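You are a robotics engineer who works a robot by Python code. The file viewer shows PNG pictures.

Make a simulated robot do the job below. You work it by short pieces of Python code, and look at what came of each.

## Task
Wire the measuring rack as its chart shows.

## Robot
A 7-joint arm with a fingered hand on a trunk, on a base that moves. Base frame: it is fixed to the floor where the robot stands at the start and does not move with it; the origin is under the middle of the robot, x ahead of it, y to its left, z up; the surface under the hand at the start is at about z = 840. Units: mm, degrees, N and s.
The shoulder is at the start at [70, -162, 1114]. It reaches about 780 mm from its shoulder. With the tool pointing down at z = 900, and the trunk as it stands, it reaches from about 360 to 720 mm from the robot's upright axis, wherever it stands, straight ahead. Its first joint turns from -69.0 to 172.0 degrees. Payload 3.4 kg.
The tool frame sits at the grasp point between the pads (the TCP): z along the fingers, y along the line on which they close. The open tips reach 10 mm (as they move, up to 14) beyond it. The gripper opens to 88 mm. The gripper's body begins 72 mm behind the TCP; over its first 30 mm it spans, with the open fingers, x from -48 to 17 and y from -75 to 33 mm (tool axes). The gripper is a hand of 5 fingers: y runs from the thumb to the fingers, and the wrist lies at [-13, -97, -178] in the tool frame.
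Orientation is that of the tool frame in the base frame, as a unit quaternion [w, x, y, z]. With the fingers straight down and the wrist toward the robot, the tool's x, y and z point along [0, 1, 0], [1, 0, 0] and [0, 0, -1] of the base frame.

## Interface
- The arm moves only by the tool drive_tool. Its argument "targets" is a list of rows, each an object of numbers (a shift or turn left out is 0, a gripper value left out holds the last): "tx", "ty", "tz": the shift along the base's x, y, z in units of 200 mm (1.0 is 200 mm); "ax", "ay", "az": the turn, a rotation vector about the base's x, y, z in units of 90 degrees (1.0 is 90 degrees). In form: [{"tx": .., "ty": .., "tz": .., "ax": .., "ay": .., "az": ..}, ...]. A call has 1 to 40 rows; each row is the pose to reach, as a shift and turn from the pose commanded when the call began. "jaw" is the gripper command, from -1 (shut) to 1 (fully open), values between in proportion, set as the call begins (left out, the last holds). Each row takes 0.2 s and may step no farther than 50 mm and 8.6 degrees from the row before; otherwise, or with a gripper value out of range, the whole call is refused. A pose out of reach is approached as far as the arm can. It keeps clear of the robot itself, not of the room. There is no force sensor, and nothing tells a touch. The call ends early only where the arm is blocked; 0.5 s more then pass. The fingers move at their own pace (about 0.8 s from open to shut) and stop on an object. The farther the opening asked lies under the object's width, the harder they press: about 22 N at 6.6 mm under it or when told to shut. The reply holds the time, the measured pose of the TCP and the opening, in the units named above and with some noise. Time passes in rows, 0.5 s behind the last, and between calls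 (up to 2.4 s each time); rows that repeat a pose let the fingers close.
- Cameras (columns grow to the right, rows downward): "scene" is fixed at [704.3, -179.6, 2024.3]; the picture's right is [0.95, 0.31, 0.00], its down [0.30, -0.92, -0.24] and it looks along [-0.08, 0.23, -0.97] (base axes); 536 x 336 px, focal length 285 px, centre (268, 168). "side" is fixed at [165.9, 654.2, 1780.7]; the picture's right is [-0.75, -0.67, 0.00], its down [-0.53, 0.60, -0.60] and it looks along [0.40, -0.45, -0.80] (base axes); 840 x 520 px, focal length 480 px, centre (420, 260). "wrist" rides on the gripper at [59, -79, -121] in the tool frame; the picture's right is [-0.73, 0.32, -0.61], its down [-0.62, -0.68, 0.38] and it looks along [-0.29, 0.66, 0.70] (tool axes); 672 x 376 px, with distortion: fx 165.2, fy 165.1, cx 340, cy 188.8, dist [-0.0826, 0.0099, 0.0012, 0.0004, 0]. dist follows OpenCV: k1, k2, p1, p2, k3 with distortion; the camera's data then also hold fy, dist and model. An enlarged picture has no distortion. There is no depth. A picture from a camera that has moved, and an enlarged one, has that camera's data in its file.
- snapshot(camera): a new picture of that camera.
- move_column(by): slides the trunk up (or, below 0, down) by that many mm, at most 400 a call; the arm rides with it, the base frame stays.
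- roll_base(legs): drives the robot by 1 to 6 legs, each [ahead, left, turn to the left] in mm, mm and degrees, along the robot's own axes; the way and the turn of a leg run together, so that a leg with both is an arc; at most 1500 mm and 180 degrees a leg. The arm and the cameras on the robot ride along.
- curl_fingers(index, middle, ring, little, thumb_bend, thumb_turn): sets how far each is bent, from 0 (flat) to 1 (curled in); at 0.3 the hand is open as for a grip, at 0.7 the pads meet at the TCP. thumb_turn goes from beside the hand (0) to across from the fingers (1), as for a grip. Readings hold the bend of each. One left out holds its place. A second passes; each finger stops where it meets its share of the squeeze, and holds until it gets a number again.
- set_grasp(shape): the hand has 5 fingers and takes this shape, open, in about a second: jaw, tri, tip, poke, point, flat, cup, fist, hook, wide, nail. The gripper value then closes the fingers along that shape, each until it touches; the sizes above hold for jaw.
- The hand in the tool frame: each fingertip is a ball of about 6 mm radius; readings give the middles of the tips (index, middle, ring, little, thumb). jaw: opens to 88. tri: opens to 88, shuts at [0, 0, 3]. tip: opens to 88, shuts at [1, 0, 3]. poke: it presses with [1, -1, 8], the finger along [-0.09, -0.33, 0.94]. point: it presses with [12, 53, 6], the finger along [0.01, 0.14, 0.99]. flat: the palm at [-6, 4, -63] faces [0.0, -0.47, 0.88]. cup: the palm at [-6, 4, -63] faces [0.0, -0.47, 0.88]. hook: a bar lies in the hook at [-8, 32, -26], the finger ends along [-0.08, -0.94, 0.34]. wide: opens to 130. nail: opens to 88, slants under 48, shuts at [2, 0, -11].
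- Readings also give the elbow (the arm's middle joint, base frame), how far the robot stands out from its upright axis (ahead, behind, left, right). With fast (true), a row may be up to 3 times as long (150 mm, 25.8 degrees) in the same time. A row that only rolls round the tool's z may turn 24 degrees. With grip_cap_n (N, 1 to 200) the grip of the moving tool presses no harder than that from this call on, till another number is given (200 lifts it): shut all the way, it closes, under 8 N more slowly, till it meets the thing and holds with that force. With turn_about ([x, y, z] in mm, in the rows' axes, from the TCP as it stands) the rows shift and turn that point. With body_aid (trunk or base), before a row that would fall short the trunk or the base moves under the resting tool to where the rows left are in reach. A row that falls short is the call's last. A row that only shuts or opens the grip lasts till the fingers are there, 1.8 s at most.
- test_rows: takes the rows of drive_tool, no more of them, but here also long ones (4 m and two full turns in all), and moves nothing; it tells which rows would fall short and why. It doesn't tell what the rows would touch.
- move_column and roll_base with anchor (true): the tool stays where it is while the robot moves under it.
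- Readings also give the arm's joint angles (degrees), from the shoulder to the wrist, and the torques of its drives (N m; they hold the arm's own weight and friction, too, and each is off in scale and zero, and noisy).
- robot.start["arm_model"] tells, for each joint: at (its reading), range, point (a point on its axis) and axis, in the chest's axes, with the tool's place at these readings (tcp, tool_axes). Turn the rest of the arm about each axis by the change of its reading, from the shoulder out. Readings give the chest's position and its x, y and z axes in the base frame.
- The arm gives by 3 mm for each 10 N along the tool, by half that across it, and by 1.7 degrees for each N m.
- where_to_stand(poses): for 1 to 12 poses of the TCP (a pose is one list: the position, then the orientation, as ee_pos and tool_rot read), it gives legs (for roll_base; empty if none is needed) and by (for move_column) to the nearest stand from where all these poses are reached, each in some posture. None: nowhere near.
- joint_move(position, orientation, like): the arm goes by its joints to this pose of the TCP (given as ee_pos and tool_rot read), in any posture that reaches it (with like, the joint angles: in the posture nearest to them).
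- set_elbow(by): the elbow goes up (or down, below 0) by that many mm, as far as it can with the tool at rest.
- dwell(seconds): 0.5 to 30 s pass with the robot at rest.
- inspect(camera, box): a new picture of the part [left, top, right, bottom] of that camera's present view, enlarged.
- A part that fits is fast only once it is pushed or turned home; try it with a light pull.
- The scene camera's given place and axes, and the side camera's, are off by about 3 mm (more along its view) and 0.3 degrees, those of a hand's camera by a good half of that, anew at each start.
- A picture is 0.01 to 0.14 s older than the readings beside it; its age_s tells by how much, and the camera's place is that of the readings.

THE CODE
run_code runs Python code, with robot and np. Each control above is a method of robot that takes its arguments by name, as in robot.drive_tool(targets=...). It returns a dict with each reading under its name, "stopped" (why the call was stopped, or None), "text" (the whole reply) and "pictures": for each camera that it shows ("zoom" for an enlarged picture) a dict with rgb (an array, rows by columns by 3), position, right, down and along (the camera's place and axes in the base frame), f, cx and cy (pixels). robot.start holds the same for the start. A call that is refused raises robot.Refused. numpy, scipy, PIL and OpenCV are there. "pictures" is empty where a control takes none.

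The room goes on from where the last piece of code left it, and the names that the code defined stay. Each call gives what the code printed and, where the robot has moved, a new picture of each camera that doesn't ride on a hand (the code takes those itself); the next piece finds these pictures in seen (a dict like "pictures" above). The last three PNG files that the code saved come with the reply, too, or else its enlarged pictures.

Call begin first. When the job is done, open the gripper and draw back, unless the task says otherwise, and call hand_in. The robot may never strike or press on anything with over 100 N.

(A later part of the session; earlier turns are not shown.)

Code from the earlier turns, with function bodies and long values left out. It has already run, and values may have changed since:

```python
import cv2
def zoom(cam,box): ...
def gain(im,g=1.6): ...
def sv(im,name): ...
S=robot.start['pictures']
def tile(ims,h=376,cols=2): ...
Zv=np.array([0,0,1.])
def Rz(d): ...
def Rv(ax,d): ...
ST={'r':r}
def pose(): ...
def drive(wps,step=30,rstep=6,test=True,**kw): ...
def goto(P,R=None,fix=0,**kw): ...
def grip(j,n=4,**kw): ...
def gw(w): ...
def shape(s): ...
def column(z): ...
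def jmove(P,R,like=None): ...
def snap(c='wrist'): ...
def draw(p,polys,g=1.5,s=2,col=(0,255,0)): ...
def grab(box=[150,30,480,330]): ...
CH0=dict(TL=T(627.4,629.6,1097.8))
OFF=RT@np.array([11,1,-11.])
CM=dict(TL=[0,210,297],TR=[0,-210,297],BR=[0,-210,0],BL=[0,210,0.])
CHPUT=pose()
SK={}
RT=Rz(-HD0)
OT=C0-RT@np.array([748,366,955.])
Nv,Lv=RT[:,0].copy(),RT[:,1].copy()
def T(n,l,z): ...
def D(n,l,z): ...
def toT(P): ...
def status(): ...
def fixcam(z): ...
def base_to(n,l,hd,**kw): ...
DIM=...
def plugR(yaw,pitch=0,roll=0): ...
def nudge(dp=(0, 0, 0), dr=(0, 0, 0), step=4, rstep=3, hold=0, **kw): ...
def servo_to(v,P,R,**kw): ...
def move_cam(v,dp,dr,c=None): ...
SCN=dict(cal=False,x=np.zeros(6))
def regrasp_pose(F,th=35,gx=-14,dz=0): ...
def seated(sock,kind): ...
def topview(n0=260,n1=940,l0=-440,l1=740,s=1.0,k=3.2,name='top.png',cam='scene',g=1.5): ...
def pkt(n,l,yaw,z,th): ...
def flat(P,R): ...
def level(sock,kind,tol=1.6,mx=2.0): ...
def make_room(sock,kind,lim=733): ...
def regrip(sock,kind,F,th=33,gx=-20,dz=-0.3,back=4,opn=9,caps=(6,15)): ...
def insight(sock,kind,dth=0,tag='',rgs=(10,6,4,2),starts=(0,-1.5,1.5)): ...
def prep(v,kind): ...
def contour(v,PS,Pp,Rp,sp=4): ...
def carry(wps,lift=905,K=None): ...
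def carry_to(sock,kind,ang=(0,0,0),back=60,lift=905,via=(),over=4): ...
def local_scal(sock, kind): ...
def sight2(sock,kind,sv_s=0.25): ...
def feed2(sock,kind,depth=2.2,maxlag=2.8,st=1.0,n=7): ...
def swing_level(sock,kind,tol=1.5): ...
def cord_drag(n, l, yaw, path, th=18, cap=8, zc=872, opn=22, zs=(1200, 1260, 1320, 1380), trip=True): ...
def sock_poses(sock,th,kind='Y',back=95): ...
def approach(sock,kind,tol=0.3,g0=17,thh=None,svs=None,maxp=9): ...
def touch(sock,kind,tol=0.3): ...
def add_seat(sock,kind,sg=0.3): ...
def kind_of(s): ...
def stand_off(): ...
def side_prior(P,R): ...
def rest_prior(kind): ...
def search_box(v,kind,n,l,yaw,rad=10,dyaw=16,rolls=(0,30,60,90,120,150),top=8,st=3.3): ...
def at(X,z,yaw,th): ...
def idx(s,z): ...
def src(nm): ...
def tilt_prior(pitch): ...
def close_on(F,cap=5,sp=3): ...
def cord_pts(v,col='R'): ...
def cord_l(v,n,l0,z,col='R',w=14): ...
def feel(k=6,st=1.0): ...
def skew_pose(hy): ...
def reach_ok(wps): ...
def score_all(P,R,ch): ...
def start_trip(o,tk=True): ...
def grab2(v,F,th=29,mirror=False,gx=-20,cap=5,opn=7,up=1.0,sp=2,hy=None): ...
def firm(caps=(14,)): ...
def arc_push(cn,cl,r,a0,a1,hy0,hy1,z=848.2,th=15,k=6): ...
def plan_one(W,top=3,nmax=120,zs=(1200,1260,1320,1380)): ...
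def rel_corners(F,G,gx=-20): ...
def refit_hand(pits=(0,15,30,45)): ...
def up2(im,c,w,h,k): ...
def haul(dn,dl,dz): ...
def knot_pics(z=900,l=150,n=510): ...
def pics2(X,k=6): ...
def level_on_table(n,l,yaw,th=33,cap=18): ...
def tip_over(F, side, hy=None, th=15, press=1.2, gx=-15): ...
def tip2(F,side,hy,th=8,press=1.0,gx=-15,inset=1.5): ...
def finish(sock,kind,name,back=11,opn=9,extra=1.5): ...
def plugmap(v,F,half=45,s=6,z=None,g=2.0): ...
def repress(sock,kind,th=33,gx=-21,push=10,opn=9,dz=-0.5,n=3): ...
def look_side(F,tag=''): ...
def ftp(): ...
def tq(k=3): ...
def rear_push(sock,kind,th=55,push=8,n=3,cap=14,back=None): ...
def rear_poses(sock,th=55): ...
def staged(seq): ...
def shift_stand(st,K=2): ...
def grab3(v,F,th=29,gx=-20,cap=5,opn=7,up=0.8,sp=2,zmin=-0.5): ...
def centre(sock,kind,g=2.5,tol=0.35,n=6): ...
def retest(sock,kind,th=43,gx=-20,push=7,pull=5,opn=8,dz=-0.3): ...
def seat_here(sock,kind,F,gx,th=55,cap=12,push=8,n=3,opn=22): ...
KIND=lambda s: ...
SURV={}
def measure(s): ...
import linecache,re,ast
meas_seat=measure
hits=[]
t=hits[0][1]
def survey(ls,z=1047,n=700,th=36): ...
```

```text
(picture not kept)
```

```python
def rear2(sock,th=55,cap=12,push=8):
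    kind=KIND(sock);n_,l,z=SK[sock];gx=-DIM[kind]['L']-(7.2 if kind in 'BG' else 5.5);grip(gw(20),n=2,grip_cap_n=200)
    W=[pkt(748-95,l,0,z+45,44),pkt(748+gx-14,l,0,z+20,th)]
    if not reach_ok(W+[pkt(748+gx+8,l,0,z,th)]): raise RuntimeError('reach')
    drive(W,step=18,rstep=5)
    v,F=seated(sock,kind)
    G,GR=regrasp_pose(dict(F,R=plugR(0)),th=th,gx=gx,dz=0);servo_to(v,G+Zv*7-Nv*3,GR,step=4,rstep=2)
    im=seat_here(sock,kind,F,gx,th=th,cap=cap,push=push);nudge(D(-30,0,28),step=15);return im
drive([pkt(660,110,0,1060,40)],step=20)
im=rear2('LB_USB');im2=rear2('TT_NET')
sv(tile(im[1:]+im2[1:]),'a.png')
```

```text
LB_USB: gap 0.11 ang [-0.1  2.1  1.2] reg (40, 0.09) fit [(62, 156, 0.33)]
LB_USB: gap 0.26 ang [-0.1  2.5  0.2] reg (38, 0.11) fit [(77, 157, 0.39)]
LB_USB: gap 0.53 ang [ 0.5  4.4 -1.6] reg (37, 0.13) fit [(94, 155, 0.34)]
LB_USB: gap 0.57 ang [ 1.1  5.2 -2.2] reg (37, 0.11) fit [(94, 154, 0.35)]
open axis from tips [37.   0.  -0.2] plug [ 747.4  163.5 1014.7] [ 1.1  5.2 -2.2] dyaw 1.0 w 21.0 [(94, 154, 0.35)]
LB_USB: gap 0.60 ang [ 0.2  5.3 -2.7] reg (38, 0.12) fit [(72, 157, 0.42)]
shut axis from tips [37.1  0.9 -0.6] plug [ 747.4  163.5 1014.5] [ 0.2  5.3 -2.7] dyaw 0.1 w 9.2 [(72, 157, 0.42)]
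tips [  2.2   9.9 -10.6] [  2.2 -13.9 -10.4]
LB_USB: gap 0.40 ang [ 0.6  4.  -3.4] reg (38, 0.12) fit [(70, 156, 0.37)]
level axis from tips [37.3  0.6 -0.9] plug [ 747.6  163.5 1014.7] [ 0.6  4.  -3.4] dyaw 0.6 w 8.8 [(70, 156, 0.37)]
LB_USB: gap 0.15 ang [ 1.1  2.4 -3.7] reg (39, 0.11) fit [(69, 155, 0.33)]
level axis from tips [37.6  0.3 -1.1] plug [ 747.9  163.5 1014.9] [ 1.1  2.4 -3.7] dyaw 1.0 w 8.8 [(69, 155, 0.33)]
LB_USB: gap 0.05 ang [ 0.8  0.5 -4.2] reg (40, 0.12) fit [(73, 153, 0.38)]
level axis from tips [37.7  0.3 -1. ] plug [ 748.   163.5 1014.9] [ 0.8  0.5 -4.2] dyaw 0.8 w 8.6 [(73, 153, 0.38)]
LB_USB: gap 0.07 ang [ 0.8 -0.2 -4.3] reg (41, 0.11) fit [(70, 152, 0.43)]
push axis from tips [37.4  0.3 -0.9] plug [ 747.9  163.4 1014.8] [ 0.8 -0.2 -4.3] dyaw 0.8 w 9.0 [(70, 152, 0.43)]
   dq [ 0.2  0.7  0.4 -1.4 -0.4]
LB_USB: gap 0.35 ang [ 0.6  0.7 -4. ] reg (37, 0.1) fit [(66, 153, 0.43)]
push axis from tips [35.5  0.6 -1.5] plug [ 747.6  163.4 1014.6] [ 0.6  0.7 -4. ] dyaw 0.6 w 9.6 [(66, 153, 0.43)]
   dq [ 0.9  1.6  0.9 -1.7 -0.7]
LB_USB: gap 0.28 ang [ 0.9  1.  -4.2] reg (38, 0.11) fit [(66, 153, 0.38)]
push axis from tips [35.3  0.3 -1.7] plug [ 747.7  163.4 1014.7] [ 0.9  1.  -4.2] dyaw 0.9 w 10.4 [(66, 153, 0.38)]
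   dq [ 1.6  2.7  1.6 -3.  -1.2]
LB_USB: gap 0.18 ang [ 0.4  1.2 -2.7] reg (42, 0.14) fit [(79, 152, 0.35)]
TT_NET: gap 0.61 ang [ 1.6  1.2 -0.7] reg (49, 0.15) fit [(71, 173, 0.07)]
TT_NET: gap 0.70 ang [ 1.8  1.5 -1.3] reg (42, 0.12) fit [(81, 176, 0.1)]
TT_NET: gap 0.65 ang [ 2.3  2.  -1.7] reg (37, 0.12) fit [(91, 178, 0.14)]
TT_NET: gap 0.64 ang [ 2.4  2.4 -1.9] reg (38, 0.13) fit [(93, 179, 0.15)]
open axis from tips [37.2  0.1  0.1] plug [ 747.4  274.  1014. ] [ 2.4  2.4 -1.9] dyaw 2.5 w 19.9 [(93, 179, 0.15)]
TT_NET: gap 0.59 ang [ 2.7  2.1 -2.1] reg (39, 0.12) fit [(66, 178, 0.14)]
shut axis from tips [38.   0.2  0.4] plug [ 747.4  273.9 1014. ] [ 2.7  2.1 -2.1] dyaw 2.8 w 8.7 [(66, 178, 0.14)]
tips [ 3.6  9.7 -9.1] [  2.5 -14.2 -11.4]
TT_NET: gap 0.31 ang [ 0.9  0.5 -1.6] reg (38, 0.13) fit [(65, 174, 0.16)]
level axis from tips [38.4  0.5  0.4] plug [ 747.7  274.2 1014.3] [ 0.9  0.5 -1.6] dyaw 1.0 w 7.7 [(65, 174, 0.16)]
TT_NET: gap 0.13 ang [ 1.2 -0.3 -2.2] reg (39, 0.13) fit [(68, 174, 0.12)]
push axis from tips [38.3  0.5  0.7] plug [ 747.9  273.9 1014.1] [ 1.2 -0.3 -2.2] dyaw 1.4 w 8.0 [(68, 174, 0.12)]
   dq [ 0.4  0.4  0.2 -1.2 -0.5]
TT_NET: gap 0.15 ang [ 1.1 -0.3 -2.8] reg (39, 0.13) fit [(68, 173, 0.14)]
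push axis from tips [37.4  1.   0.8] plug [ 747.8  274.  1014.2] [ 1.1 -0.3 -2.8] dyaw 1.4 w 8.5 [(68, 173, 0.14)]
   dq [ 1.1  1.7  0.5 -2.3 -1. ]
TT_NET: gap 0.25 ang [ 0.4 -0.4 -2.6] reg (38, 0.13) fit [(69, 174, 0.13)]
push axis from tips [34.7  1.3  0.4] plug [ 747.7  274.1 1014.3] [ 0.4 -0.4 -2.6] dyaw 0.7 w 9.1 [(69, 174, 0.13)]
   dq [ 1.2  2.2  0.9 -2.3 -1.1]
TT_NET: gap 0.01 ang [ 0.1  0.1 -3.1] reg (49, 0.14) fit [(82, 170, 0.12)]
at 3245 s; pictures: scene, side, a.png
```

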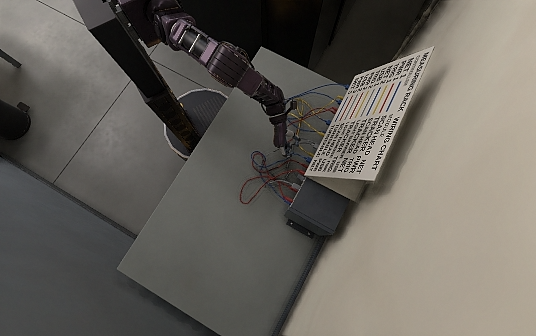

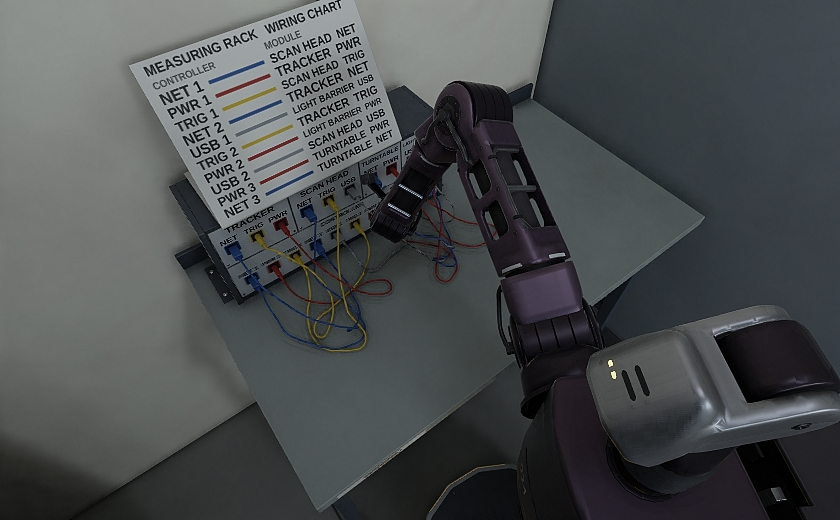

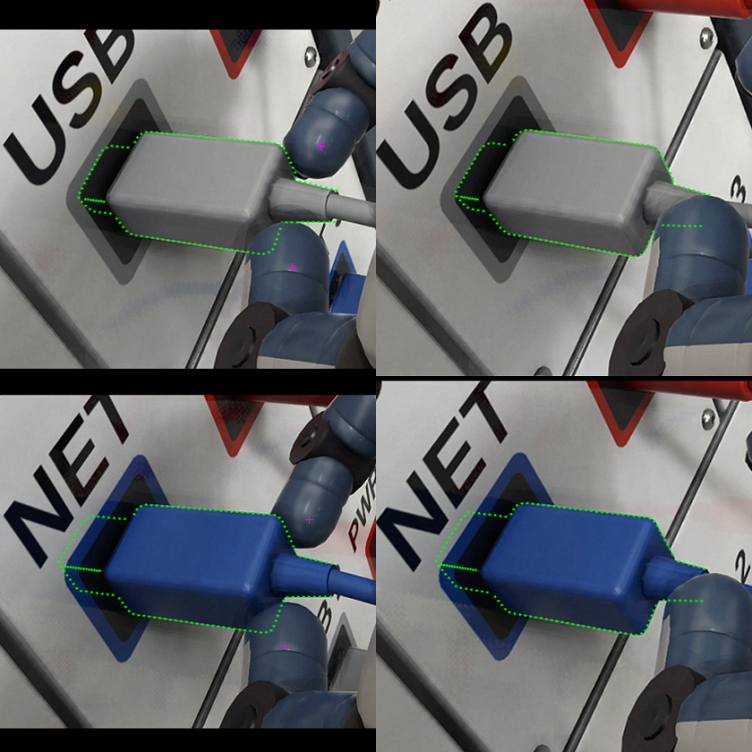

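```python
drive([pkt(600,274,0,1070,40)],step=20)
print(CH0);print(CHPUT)
def tryp(x):
    try: return toT(np.array(x,float)).round(1).tolist()
    except Exception as e: return str(e)
if isinstance(CH0,dict): print({k:tryp(x) for k,x in CH0.items()})
else: print([tryp(x) for x in CH0])
for nm in ['chart_fit2','arcpose','cR_','T','toT']: src(nm)
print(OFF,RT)
hs=sorted((int(k[4:]),''.join(val[2])) for k,val in linecache.cache.items() if k.startswith('code') and len(val)>2)
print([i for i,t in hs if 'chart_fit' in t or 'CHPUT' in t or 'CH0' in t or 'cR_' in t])
```

```text
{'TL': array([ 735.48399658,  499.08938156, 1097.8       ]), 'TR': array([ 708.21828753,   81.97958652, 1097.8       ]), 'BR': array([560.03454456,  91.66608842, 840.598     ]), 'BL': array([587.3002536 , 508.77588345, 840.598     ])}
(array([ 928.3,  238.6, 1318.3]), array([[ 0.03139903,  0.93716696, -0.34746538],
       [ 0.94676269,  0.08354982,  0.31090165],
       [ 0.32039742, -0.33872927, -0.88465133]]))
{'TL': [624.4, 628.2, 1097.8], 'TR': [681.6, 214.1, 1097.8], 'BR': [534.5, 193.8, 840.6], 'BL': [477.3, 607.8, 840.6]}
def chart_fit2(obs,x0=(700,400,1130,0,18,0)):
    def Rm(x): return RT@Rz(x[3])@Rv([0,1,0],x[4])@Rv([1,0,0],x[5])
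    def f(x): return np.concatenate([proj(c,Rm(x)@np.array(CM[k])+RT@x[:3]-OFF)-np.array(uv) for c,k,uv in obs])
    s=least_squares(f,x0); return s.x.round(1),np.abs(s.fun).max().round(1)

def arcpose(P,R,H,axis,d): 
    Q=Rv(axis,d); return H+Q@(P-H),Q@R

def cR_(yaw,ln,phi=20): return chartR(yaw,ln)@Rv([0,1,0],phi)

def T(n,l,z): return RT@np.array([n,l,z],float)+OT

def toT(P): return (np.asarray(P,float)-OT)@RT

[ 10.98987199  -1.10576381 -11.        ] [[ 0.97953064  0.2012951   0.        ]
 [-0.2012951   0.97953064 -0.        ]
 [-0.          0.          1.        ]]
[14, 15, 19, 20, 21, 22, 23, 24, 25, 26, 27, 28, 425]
at 3247 s; pictures: scene, side
```

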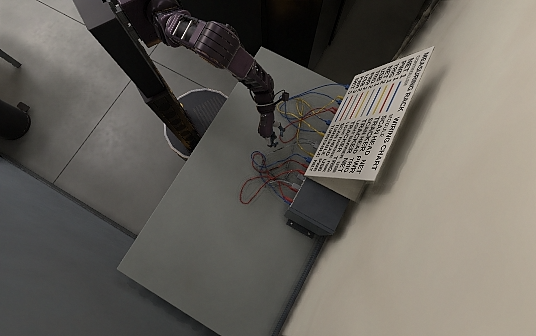

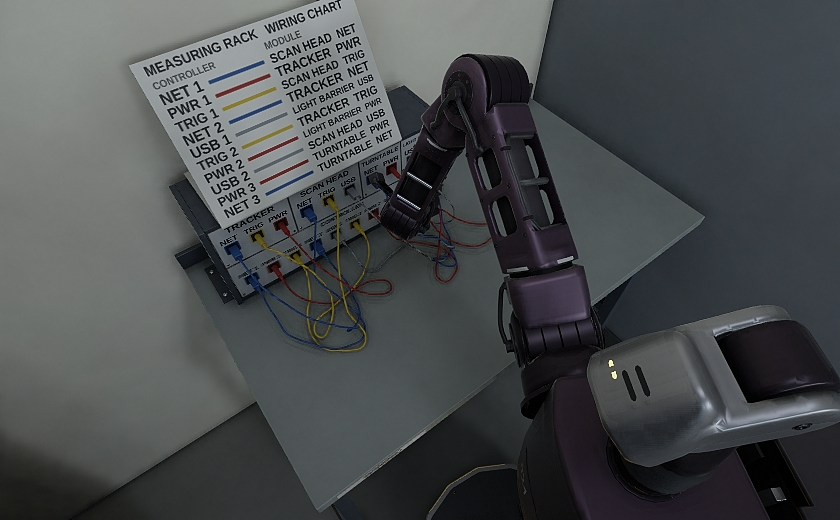

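```python
for nm in ['topview','zoomat','zoom','chartR','jmove','use','shape','goto','column','ride','drop','gw','hitz','tri','draw']:
    try: src(nm)
    except Exception as e: print(nm,e)
print(OT,toT(CHPUT[0]))
```

```text
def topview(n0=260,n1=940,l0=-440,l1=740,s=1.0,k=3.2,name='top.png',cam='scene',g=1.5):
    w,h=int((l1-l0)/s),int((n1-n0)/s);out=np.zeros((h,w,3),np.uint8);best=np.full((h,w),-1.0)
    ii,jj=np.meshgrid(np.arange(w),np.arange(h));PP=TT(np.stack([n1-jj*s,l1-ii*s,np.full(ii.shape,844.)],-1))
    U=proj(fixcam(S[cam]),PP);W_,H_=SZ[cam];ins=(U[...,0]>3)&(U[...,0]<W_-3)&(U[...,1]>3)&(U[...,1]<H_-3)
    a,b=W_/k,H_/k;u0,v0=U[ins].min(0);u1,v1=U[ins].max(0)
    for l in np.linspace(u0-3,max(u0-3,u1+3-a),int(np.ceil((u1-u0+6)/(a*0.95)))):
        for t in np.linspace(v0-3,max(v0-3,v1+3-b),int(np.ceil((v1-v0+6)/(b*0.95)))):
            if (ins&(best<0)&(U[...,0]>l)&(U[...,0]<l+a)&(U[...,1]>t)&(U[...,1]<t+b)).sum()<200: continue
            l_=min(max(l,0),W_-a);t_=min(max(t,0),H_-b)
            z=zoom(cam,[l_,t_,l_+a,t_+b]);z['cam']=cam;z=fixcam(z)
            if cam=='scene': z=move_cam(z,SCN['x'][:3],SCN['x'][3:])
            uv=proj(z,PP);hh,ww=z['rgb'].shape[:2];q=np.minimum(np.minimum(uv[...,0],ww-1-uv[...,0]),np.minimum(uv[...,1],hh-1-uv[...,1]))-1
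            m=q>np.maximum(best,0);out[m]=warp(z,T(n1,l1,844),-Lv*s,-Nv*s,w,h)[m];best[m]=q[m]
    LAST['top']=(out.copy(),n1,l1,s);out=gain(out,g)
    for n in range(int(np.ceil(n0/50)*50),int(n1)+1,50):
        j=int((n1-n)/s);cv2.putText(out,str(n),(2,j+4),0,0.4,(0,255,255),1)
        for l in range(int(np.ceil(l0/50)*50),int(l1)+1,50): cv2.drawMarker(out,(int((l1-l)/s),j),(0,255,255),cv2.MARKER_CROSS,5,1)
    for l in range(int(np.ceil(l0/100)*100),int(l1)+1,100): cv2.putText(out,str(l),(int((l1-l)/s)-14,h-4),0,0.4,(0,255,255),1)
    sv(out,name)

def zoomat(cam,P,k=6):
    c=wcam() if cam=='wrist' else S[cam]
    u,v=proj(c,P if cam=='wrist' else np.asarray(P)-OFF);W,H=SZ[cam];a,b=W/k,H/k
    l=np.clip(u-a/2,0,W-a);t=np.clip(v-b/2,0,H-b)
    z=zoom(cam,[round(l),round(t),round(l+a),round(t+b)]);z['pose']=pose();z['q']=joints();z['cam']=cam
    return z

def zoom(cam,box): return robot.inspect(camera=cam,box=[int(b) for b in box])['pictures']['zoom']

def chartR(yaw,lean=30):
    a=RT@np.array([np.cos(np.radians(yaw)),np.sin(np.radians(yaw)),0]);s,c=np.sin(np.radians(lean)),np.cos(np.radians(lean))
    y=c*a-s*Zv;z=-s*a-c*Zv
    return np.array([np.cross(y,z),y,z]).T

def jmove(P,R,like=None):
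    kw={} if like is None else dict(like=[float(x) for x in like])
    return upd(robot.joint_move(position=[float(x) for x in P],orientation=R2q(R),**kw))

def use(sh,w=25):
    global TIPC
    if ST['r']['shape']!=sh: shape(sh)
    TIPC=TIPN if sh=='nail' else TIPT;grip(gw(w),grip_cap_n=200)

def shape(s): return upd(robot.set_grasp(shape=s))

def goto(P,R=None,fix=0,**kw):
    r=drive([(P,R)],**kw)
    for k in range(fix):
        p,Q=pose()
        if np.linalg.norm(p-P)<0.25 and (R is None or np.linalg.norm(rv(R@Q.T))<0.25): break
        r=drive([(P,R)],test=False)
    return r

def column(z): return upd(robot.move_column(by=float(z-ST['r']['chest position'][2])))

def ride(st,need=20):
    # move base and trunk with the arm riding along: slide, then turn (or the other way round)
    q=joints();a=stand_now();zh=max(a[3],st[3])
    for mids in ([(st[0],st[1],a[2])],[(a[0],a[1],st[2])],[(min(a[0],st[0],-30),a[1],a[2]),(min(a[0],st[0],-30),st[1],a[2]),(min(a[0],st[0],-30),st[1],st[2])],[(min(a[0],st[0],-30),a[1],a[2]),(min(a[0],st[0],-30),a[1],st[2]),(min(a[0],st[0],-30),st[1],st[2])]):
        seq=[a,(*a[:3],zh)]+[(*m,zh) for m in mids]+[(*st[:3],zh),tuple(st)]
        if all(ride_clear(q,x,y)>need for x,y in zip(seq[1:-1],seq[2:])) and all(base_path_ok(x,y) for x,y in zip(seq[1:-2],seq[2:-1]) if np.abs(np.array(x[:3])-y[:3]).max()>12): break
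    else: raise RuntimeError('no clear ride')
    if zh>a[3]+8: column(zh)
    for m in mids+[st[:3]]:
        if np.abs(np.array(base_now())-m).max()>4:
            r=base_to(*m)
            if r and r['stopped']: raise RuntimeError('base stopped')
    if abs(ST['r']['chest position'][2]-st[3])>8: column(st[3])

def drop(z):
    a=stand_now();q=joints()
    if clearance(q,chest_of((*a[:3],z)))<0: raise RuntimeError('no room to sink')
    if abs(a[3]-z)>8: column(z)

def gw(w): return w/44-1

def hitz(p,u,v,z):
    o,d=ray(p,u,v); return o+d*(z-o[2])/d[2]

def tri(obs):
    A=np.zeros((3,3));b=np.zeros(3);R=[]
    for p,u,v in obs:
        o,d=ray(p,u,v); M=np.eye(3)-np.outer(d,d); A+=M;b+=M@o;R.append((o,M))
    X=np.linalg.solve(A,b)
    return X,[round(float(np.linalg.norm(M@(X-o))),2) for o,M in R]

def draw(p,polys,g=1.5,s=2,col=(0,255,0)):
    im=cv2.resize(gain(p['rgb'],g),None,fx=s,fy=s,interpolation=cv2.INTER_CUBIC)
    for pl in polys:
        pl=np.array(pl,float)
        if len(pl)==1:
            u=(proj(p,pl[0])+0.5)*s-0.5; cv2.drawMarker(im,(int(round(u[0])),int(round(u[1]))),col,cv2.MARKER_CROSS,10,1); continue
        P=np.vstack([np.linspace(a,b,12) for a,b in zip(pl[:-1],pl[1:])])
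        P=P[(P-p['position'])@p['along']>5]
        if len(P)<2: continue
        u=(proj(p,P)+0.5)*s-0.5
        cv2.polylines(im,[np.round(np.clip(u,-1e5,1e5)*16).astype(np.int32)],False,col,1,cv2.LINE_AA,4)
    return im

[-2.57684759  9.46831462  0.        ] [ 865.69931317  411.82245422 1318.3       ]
at 3247 s; pictures: none, as the robot has not moved
```

```python
def cal(z,cam):
    z=dict(z);z['cam']=cam;z=fixcam(z)
    return move_cam(z,SCN['x'][:3],SCN['x'][3:]) if cam=='scene' else z
def chart_pts(x):
    R=RT@Rz(x[3])@Rv([0,1,0],x[4])@Rv([1,0,0],x[5]);H=T(*x[:3]);P={k:H+R@np.array(c,float) for k,c in CM.items()}
    Rb=R@Rv([0,1,0],-30);P['PL']=H+Rb@np.array([190,210,0.]);P['PR']=H+Rb@np.array([190,-210,0.]);return P
def chart_draw(v,x,s=1,g=1.3):
    P=chart_pts(x);return draw(v,[[P[k] for k in ['TL','TR','BR','BL','TL']],[P[k] for k in ['BL','PL','PR','BR']]],g=g,s=s)
X0=[505.9,400.8,840.6,7.9,30,0]
za=cal(zoom('scene',[270,20,470,220]),'scene');zb=cal(zoom('side',[110,0,450,250]),'side')
xn=[732,413,1092,0,30,0]
sv(tile([chart_draw(za,xn),chart_draw(zb,xn)],h=520),'a.png')
sv(tile([chart_draw(cal(S['scene'],'scene'),X0,s=3)[100:700,650:1250],chart_draw(cal(S['side'],'side'),X0,s=2)[220:820,400:1000]],h=520),'b.png')
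src('tile')
```

```text
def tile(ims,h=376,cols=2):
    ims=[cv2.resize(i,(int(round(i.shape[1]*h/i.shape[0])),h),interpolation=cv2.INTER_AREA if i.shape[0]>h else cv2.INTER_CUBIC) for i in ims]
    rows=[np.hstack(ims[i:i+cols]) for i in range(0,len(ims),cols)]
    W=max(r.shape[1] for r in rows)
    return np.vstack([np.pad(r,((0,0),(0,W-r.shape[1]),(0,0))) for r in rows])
at 3247 s; pictures: a.png, b.png
```

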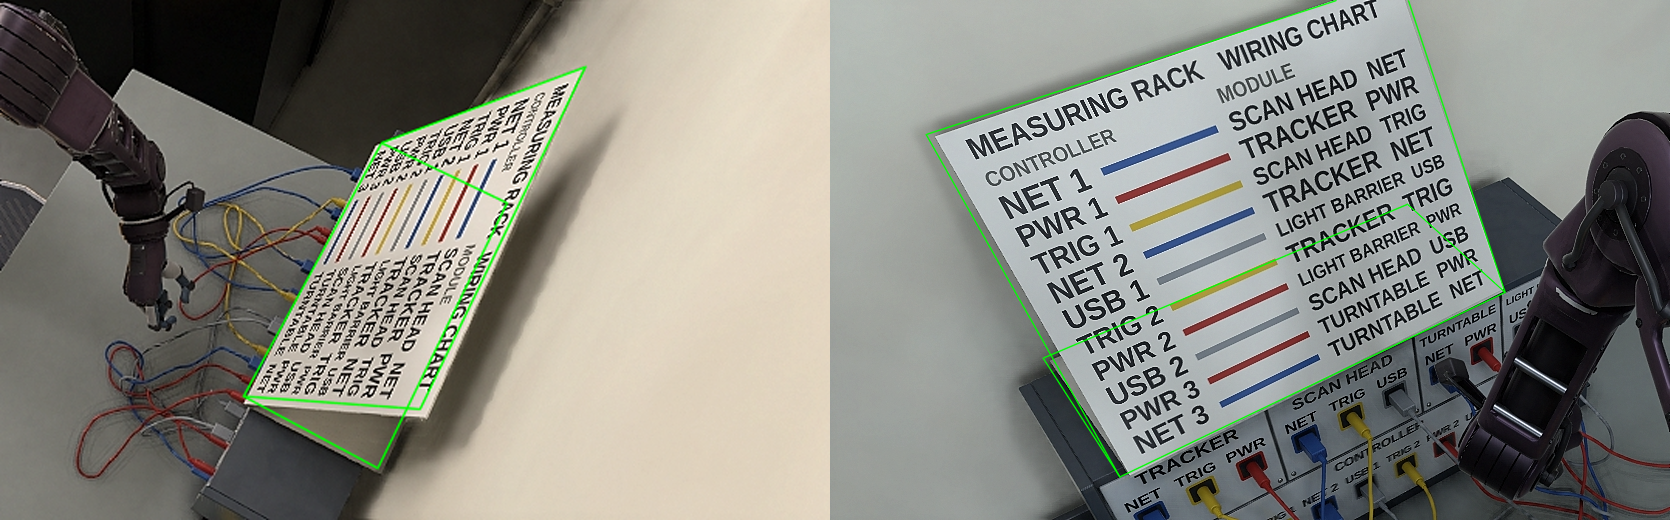

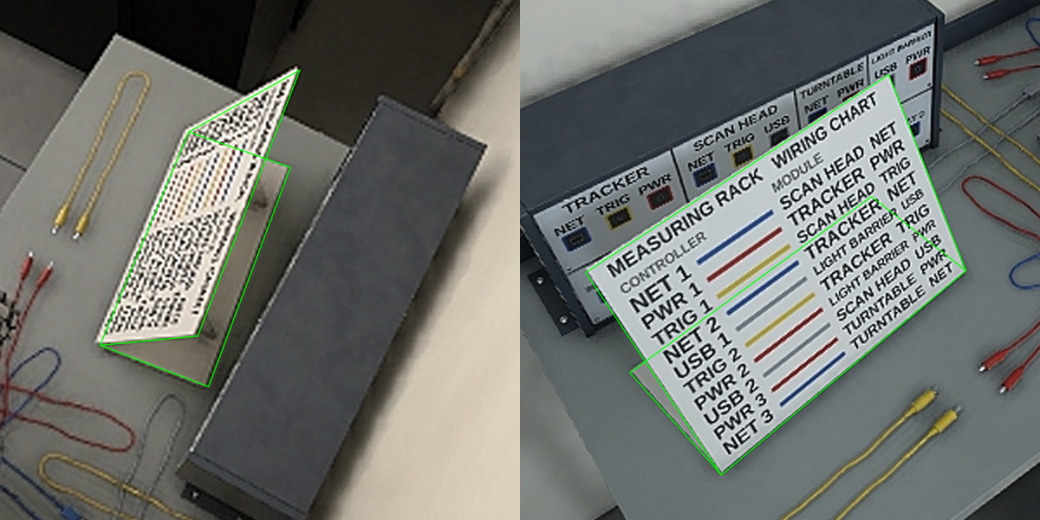

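```python
column(1380);base_to(-260,560,75);status()
za=zoom('side',[320,140,520,300]);sv(cv2.resize(gain(za['rgb'],2.0),None,fx=1.3,fy=1.3,interpolation=cv2.INTER_CUBIC),'a.png')
topview(480,760,0,440,s=0.4,k=6,name='b.png')
zb=zoom('side',[210,190,410,365]);sv(cv2.resize(gain(zb['rgb'],2.0),None,fx=1.3,fy=1.3,interpolation=cv2.INTER_CUBIC),'c.png')
```

```text
t 3251.8 tcp [ 377.1  602.6 1176.6] grip 22.7 q [-13, 128, -50, 121, -125, 62, 32] base [-258.  558.   75.] chest 1381 elbow [ 178.  573. 1545.]
at 3252 s; pictures: scene, side, a.png, b.png, c.png
```

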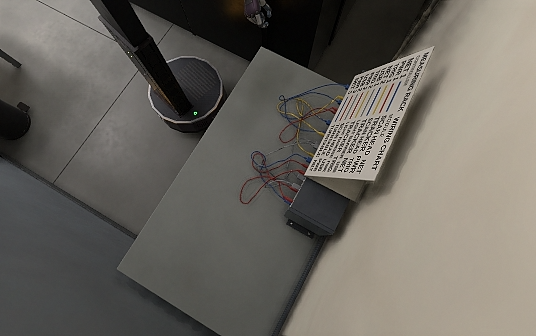

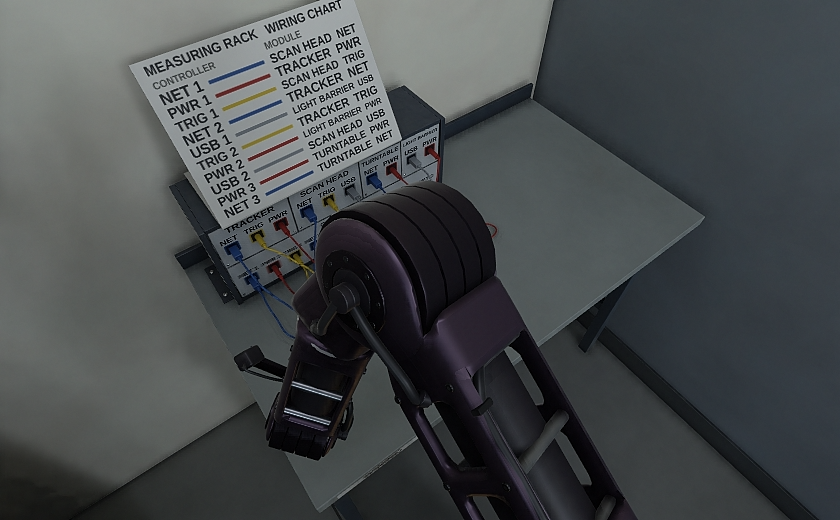

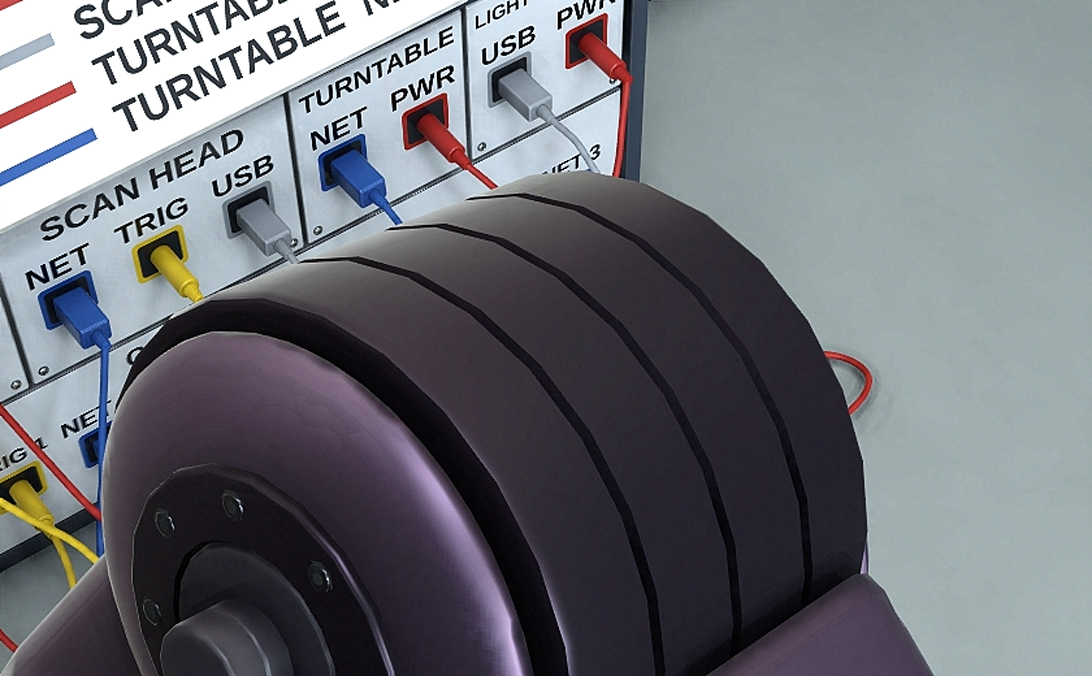

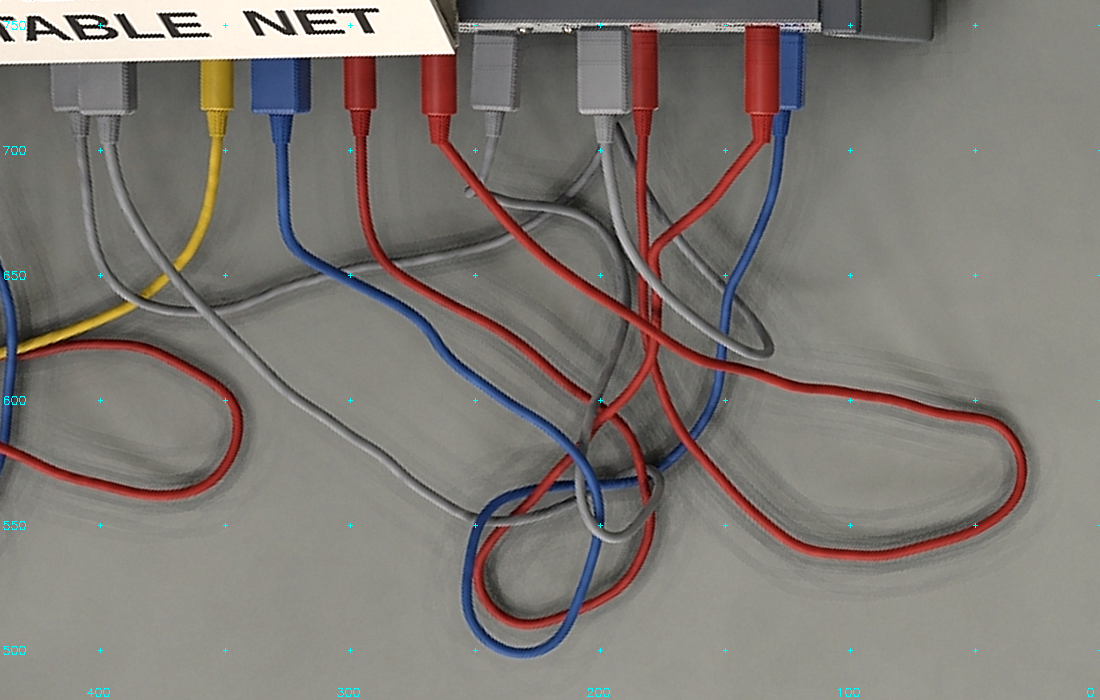

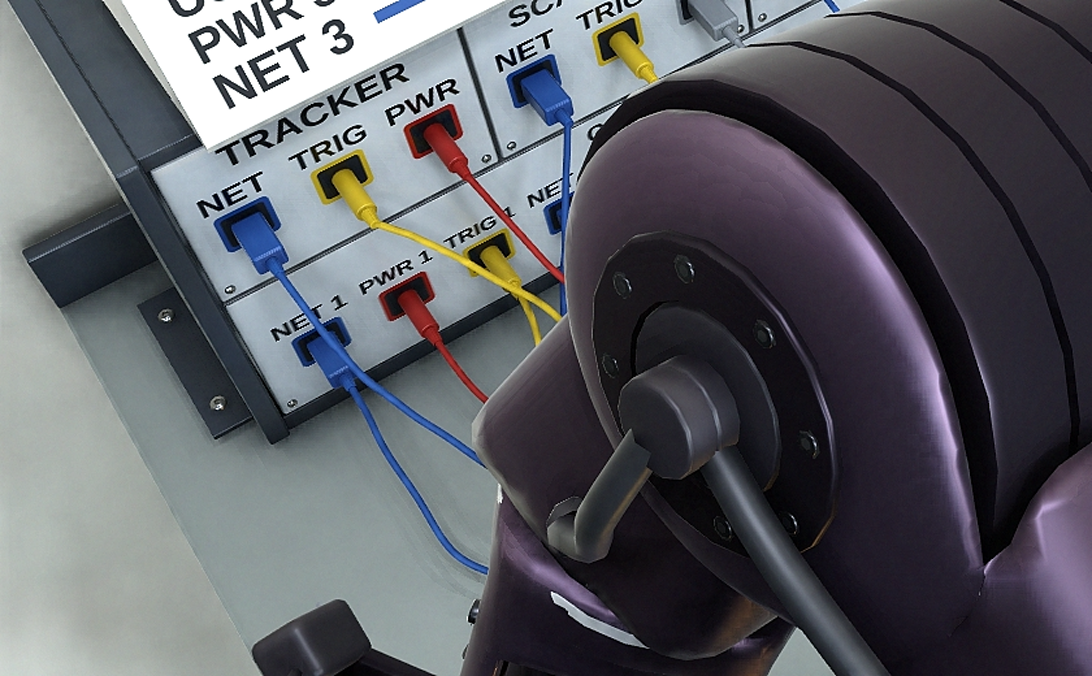

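```python
base_to(-300,150,60);status()
za=zoom('side',[320,140,520,300]);sv(cv2.resize(gain(za['rgb'],2.0),None,fx=1.3,fy=1.3,interpolation=cv2.INTER_CUBIC),'a.png')
zb=zoom('side',[210,190,410,365]);sv(cv2.resize(gain(zb['rgb'],2.0),None,fx=1.3,fy=1.3,interpolation=cv2.INTER_CUBIC),'c.png')
```

```text
t 3255.4 tcp [ 326.2   33.4 1177.5] grip 22.7 q [-13, 128, -50, 121, -125, 62, 32] base [-299.  156.   60.] chest 1380 elbow [ 125.   52. 1548.]
at 3255 s; pictures: scene, side, a.png, c.png
```

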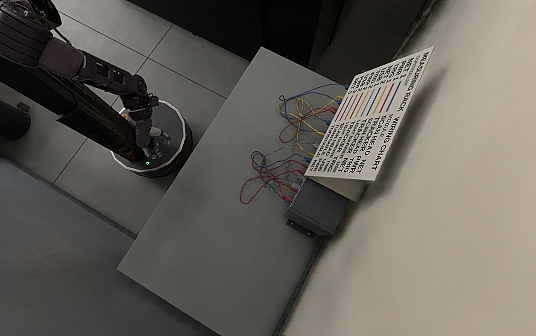

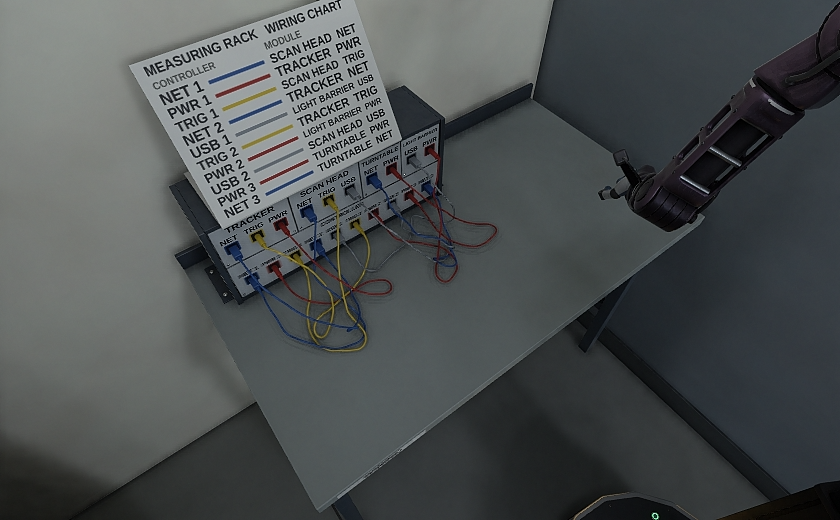

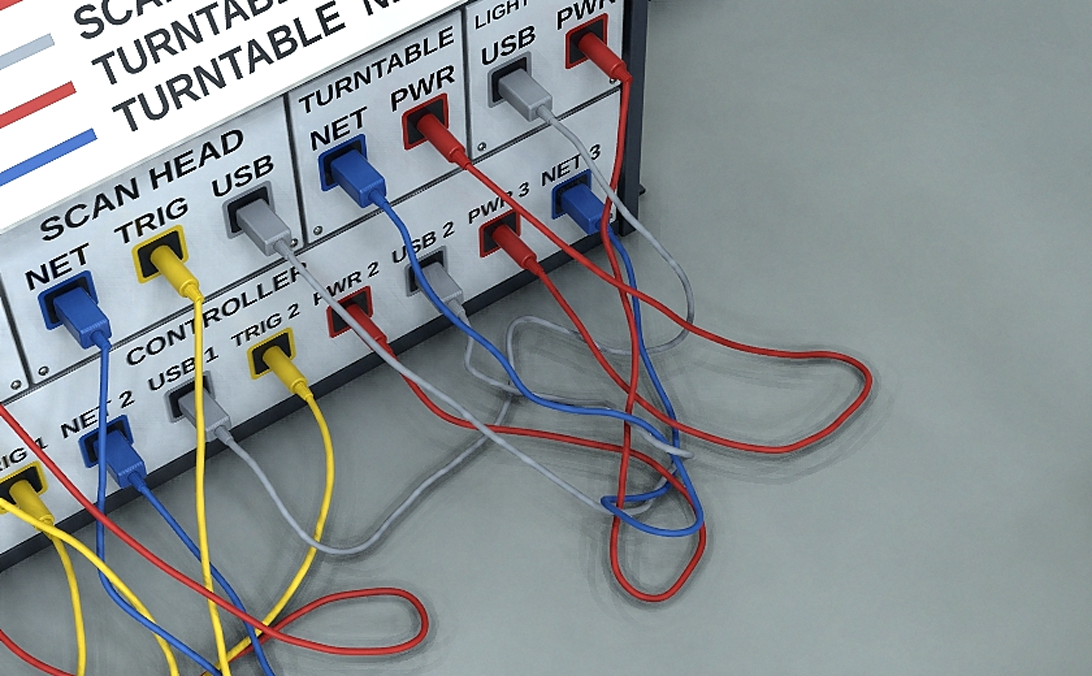

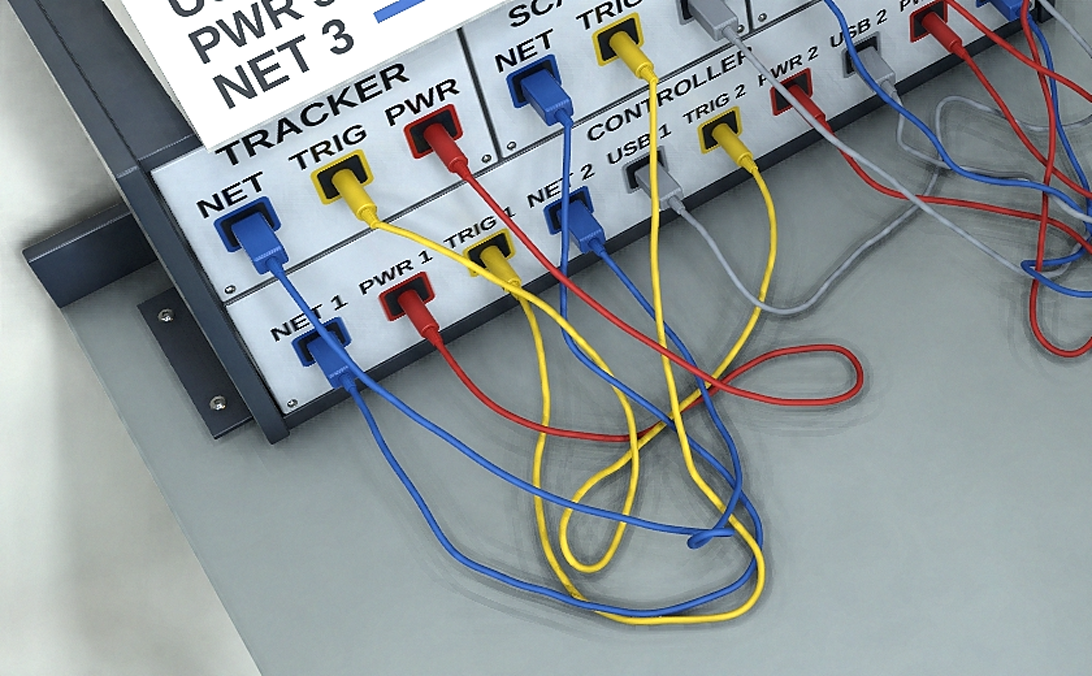

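```python
column(1447);base_to(-250,360,35);status()
use_shape=shape('jaw');grip(gw(36),n=2,grip_cap_n=200)
PC,RC=CHPUT
jmove(PC+D(11-445,0,64),RC,like=[-25,128,25,105,117,-57,67]);status()
w=snap();sv(gain(w['rgb']),'a.png')
```

```text
t 3259.9 tcp [ 266.3  -17.7 1244.7] grip 22.7 q [-12, 128, -50, 121, -125, 62, 32] base [-250.  357.   35.] chest 1447 elbow [  90.   85. 1612.]
t 3267.7 tcp [ 432.4  412.9 1383. ] grip 36.5 q [-56, 135, 45, 53, 131, -67, 24] base [-250.  357.   35.] chest 1450 elbow [ 184.  211. 1561.]
at 3268 s; pictures: scene, side, a.png
```

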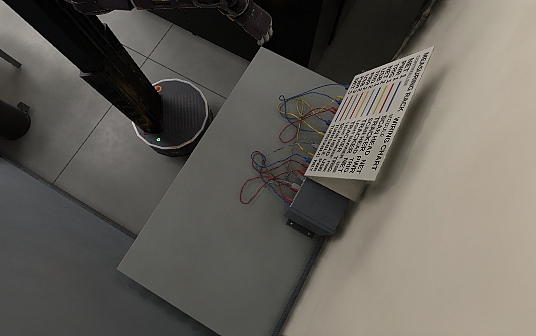

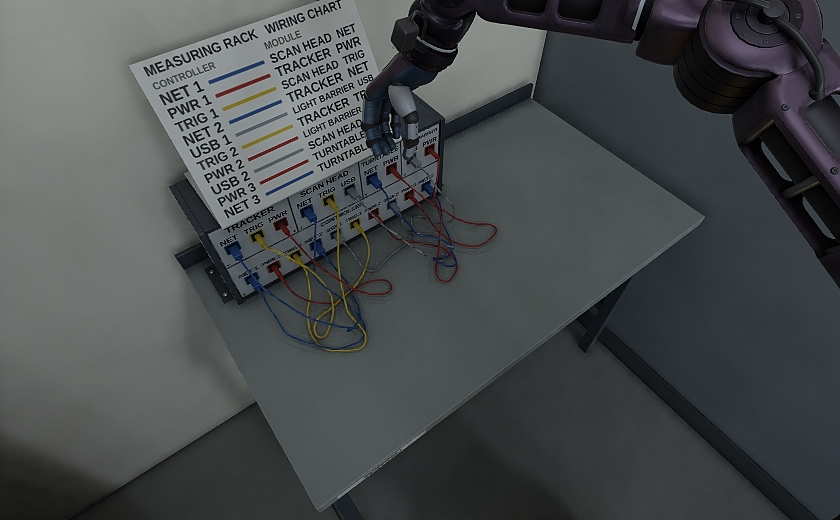

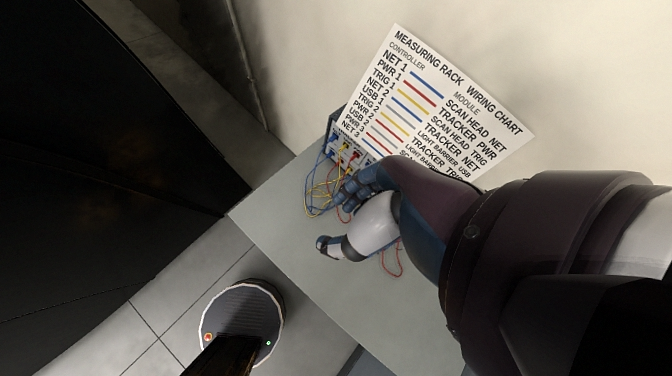

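```python
p,R=pose();goto(p+D(-75,0,0),R,step=20)
r=base_to(195,360,35);print(r['stopped']);status()
w=snap();w['cam']='wrist';w=fixcam(w)
sv(chart_draw(w,xn,s=2),'a.png')
```

```text
None
t 3272.2 tcp [ 803.7  424.9 1381.8] grip 36.5 q [-39, 128, 34, 83, 124, -59, 41] base [196. 361.  36.] chest 1448 elbow [ 599.  164. 1590.]
at 3272 s; pictures: scene, side, a.png
```

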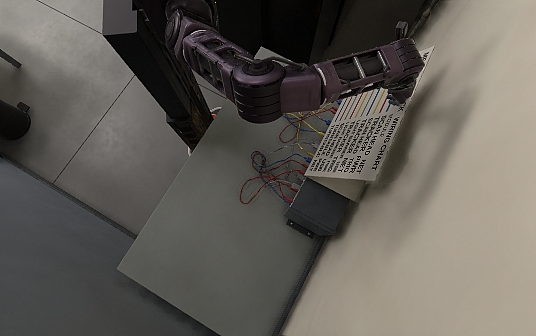

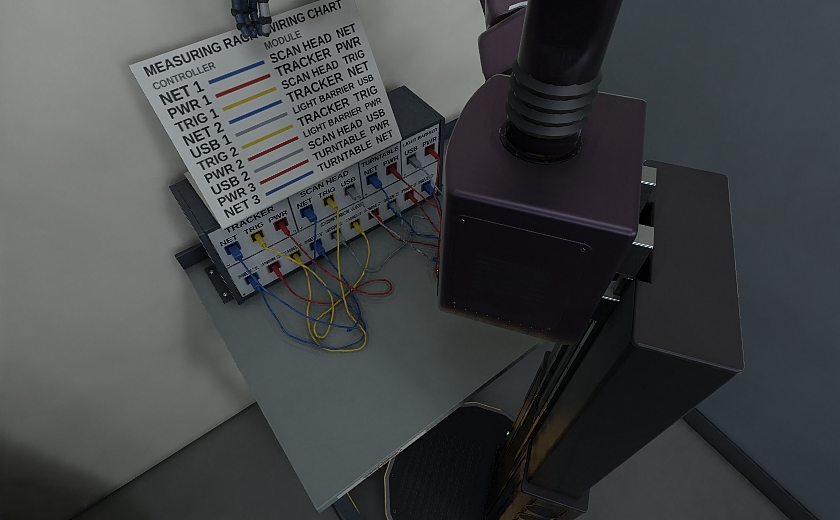

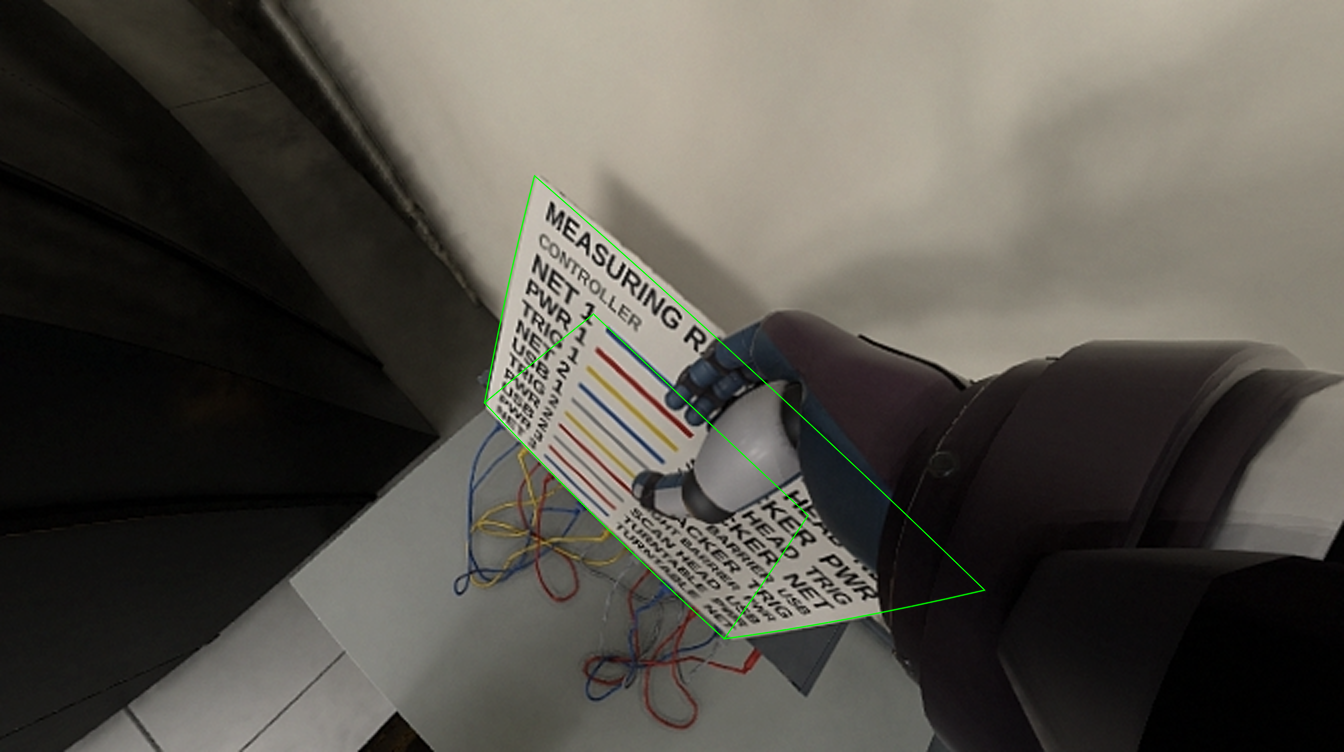

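```python
goto(PC+D(13,0,60),RC,step=12,fix=1);status()
zs=lambda: gain(zoom('side',[170,0,330,100])['rgb'],1.6)
w=snap();w['cam']='wrist';im=[gain(grab([220,100,460,300])['rgb'])]
goto(PC+D(7,0,28),RC,step=5);im.append(gain(grab([220,100,460,300])['rgb']))
goto(PC+D(1,0,0),RC,step=4,fix=1);status();im.append(gain(grab([220,100,460,300])['rgb']));im.append(zs())
print(ST['r']['fingertips'],ST['r']['joint torques'])
sv(tile(im),'a.png')
```

```text
t 3275.1 tcp [ 877.3  411.  1379.2] grip 36.6 q [-55, 134, 41, 54, 132, -66, 23] base [196. 361.  36.] chest 1448 elbow [ 629.  215. 1563.]
t 3279.5 tcp [ 868.9  412.  1319.3] grip 36.9 q [-57, 130, 39, 65, 129, -56, 27] base [196. 361.  36.] chest 1446 elbow [ 629.  195. 1546.]
[[5.1, 24.2, 3.2], [-9.8, 24.3, 2.7], [-23.0, 25.6, 1.2], [-34.8, 27.3, -11.5], [0.1, -24.1, 2.0]] [14.05, 6.18, 4.1, -1.33, 0.01, 0.19, 0.09]
at 3280 s; pictures: scene, side, a.png
```

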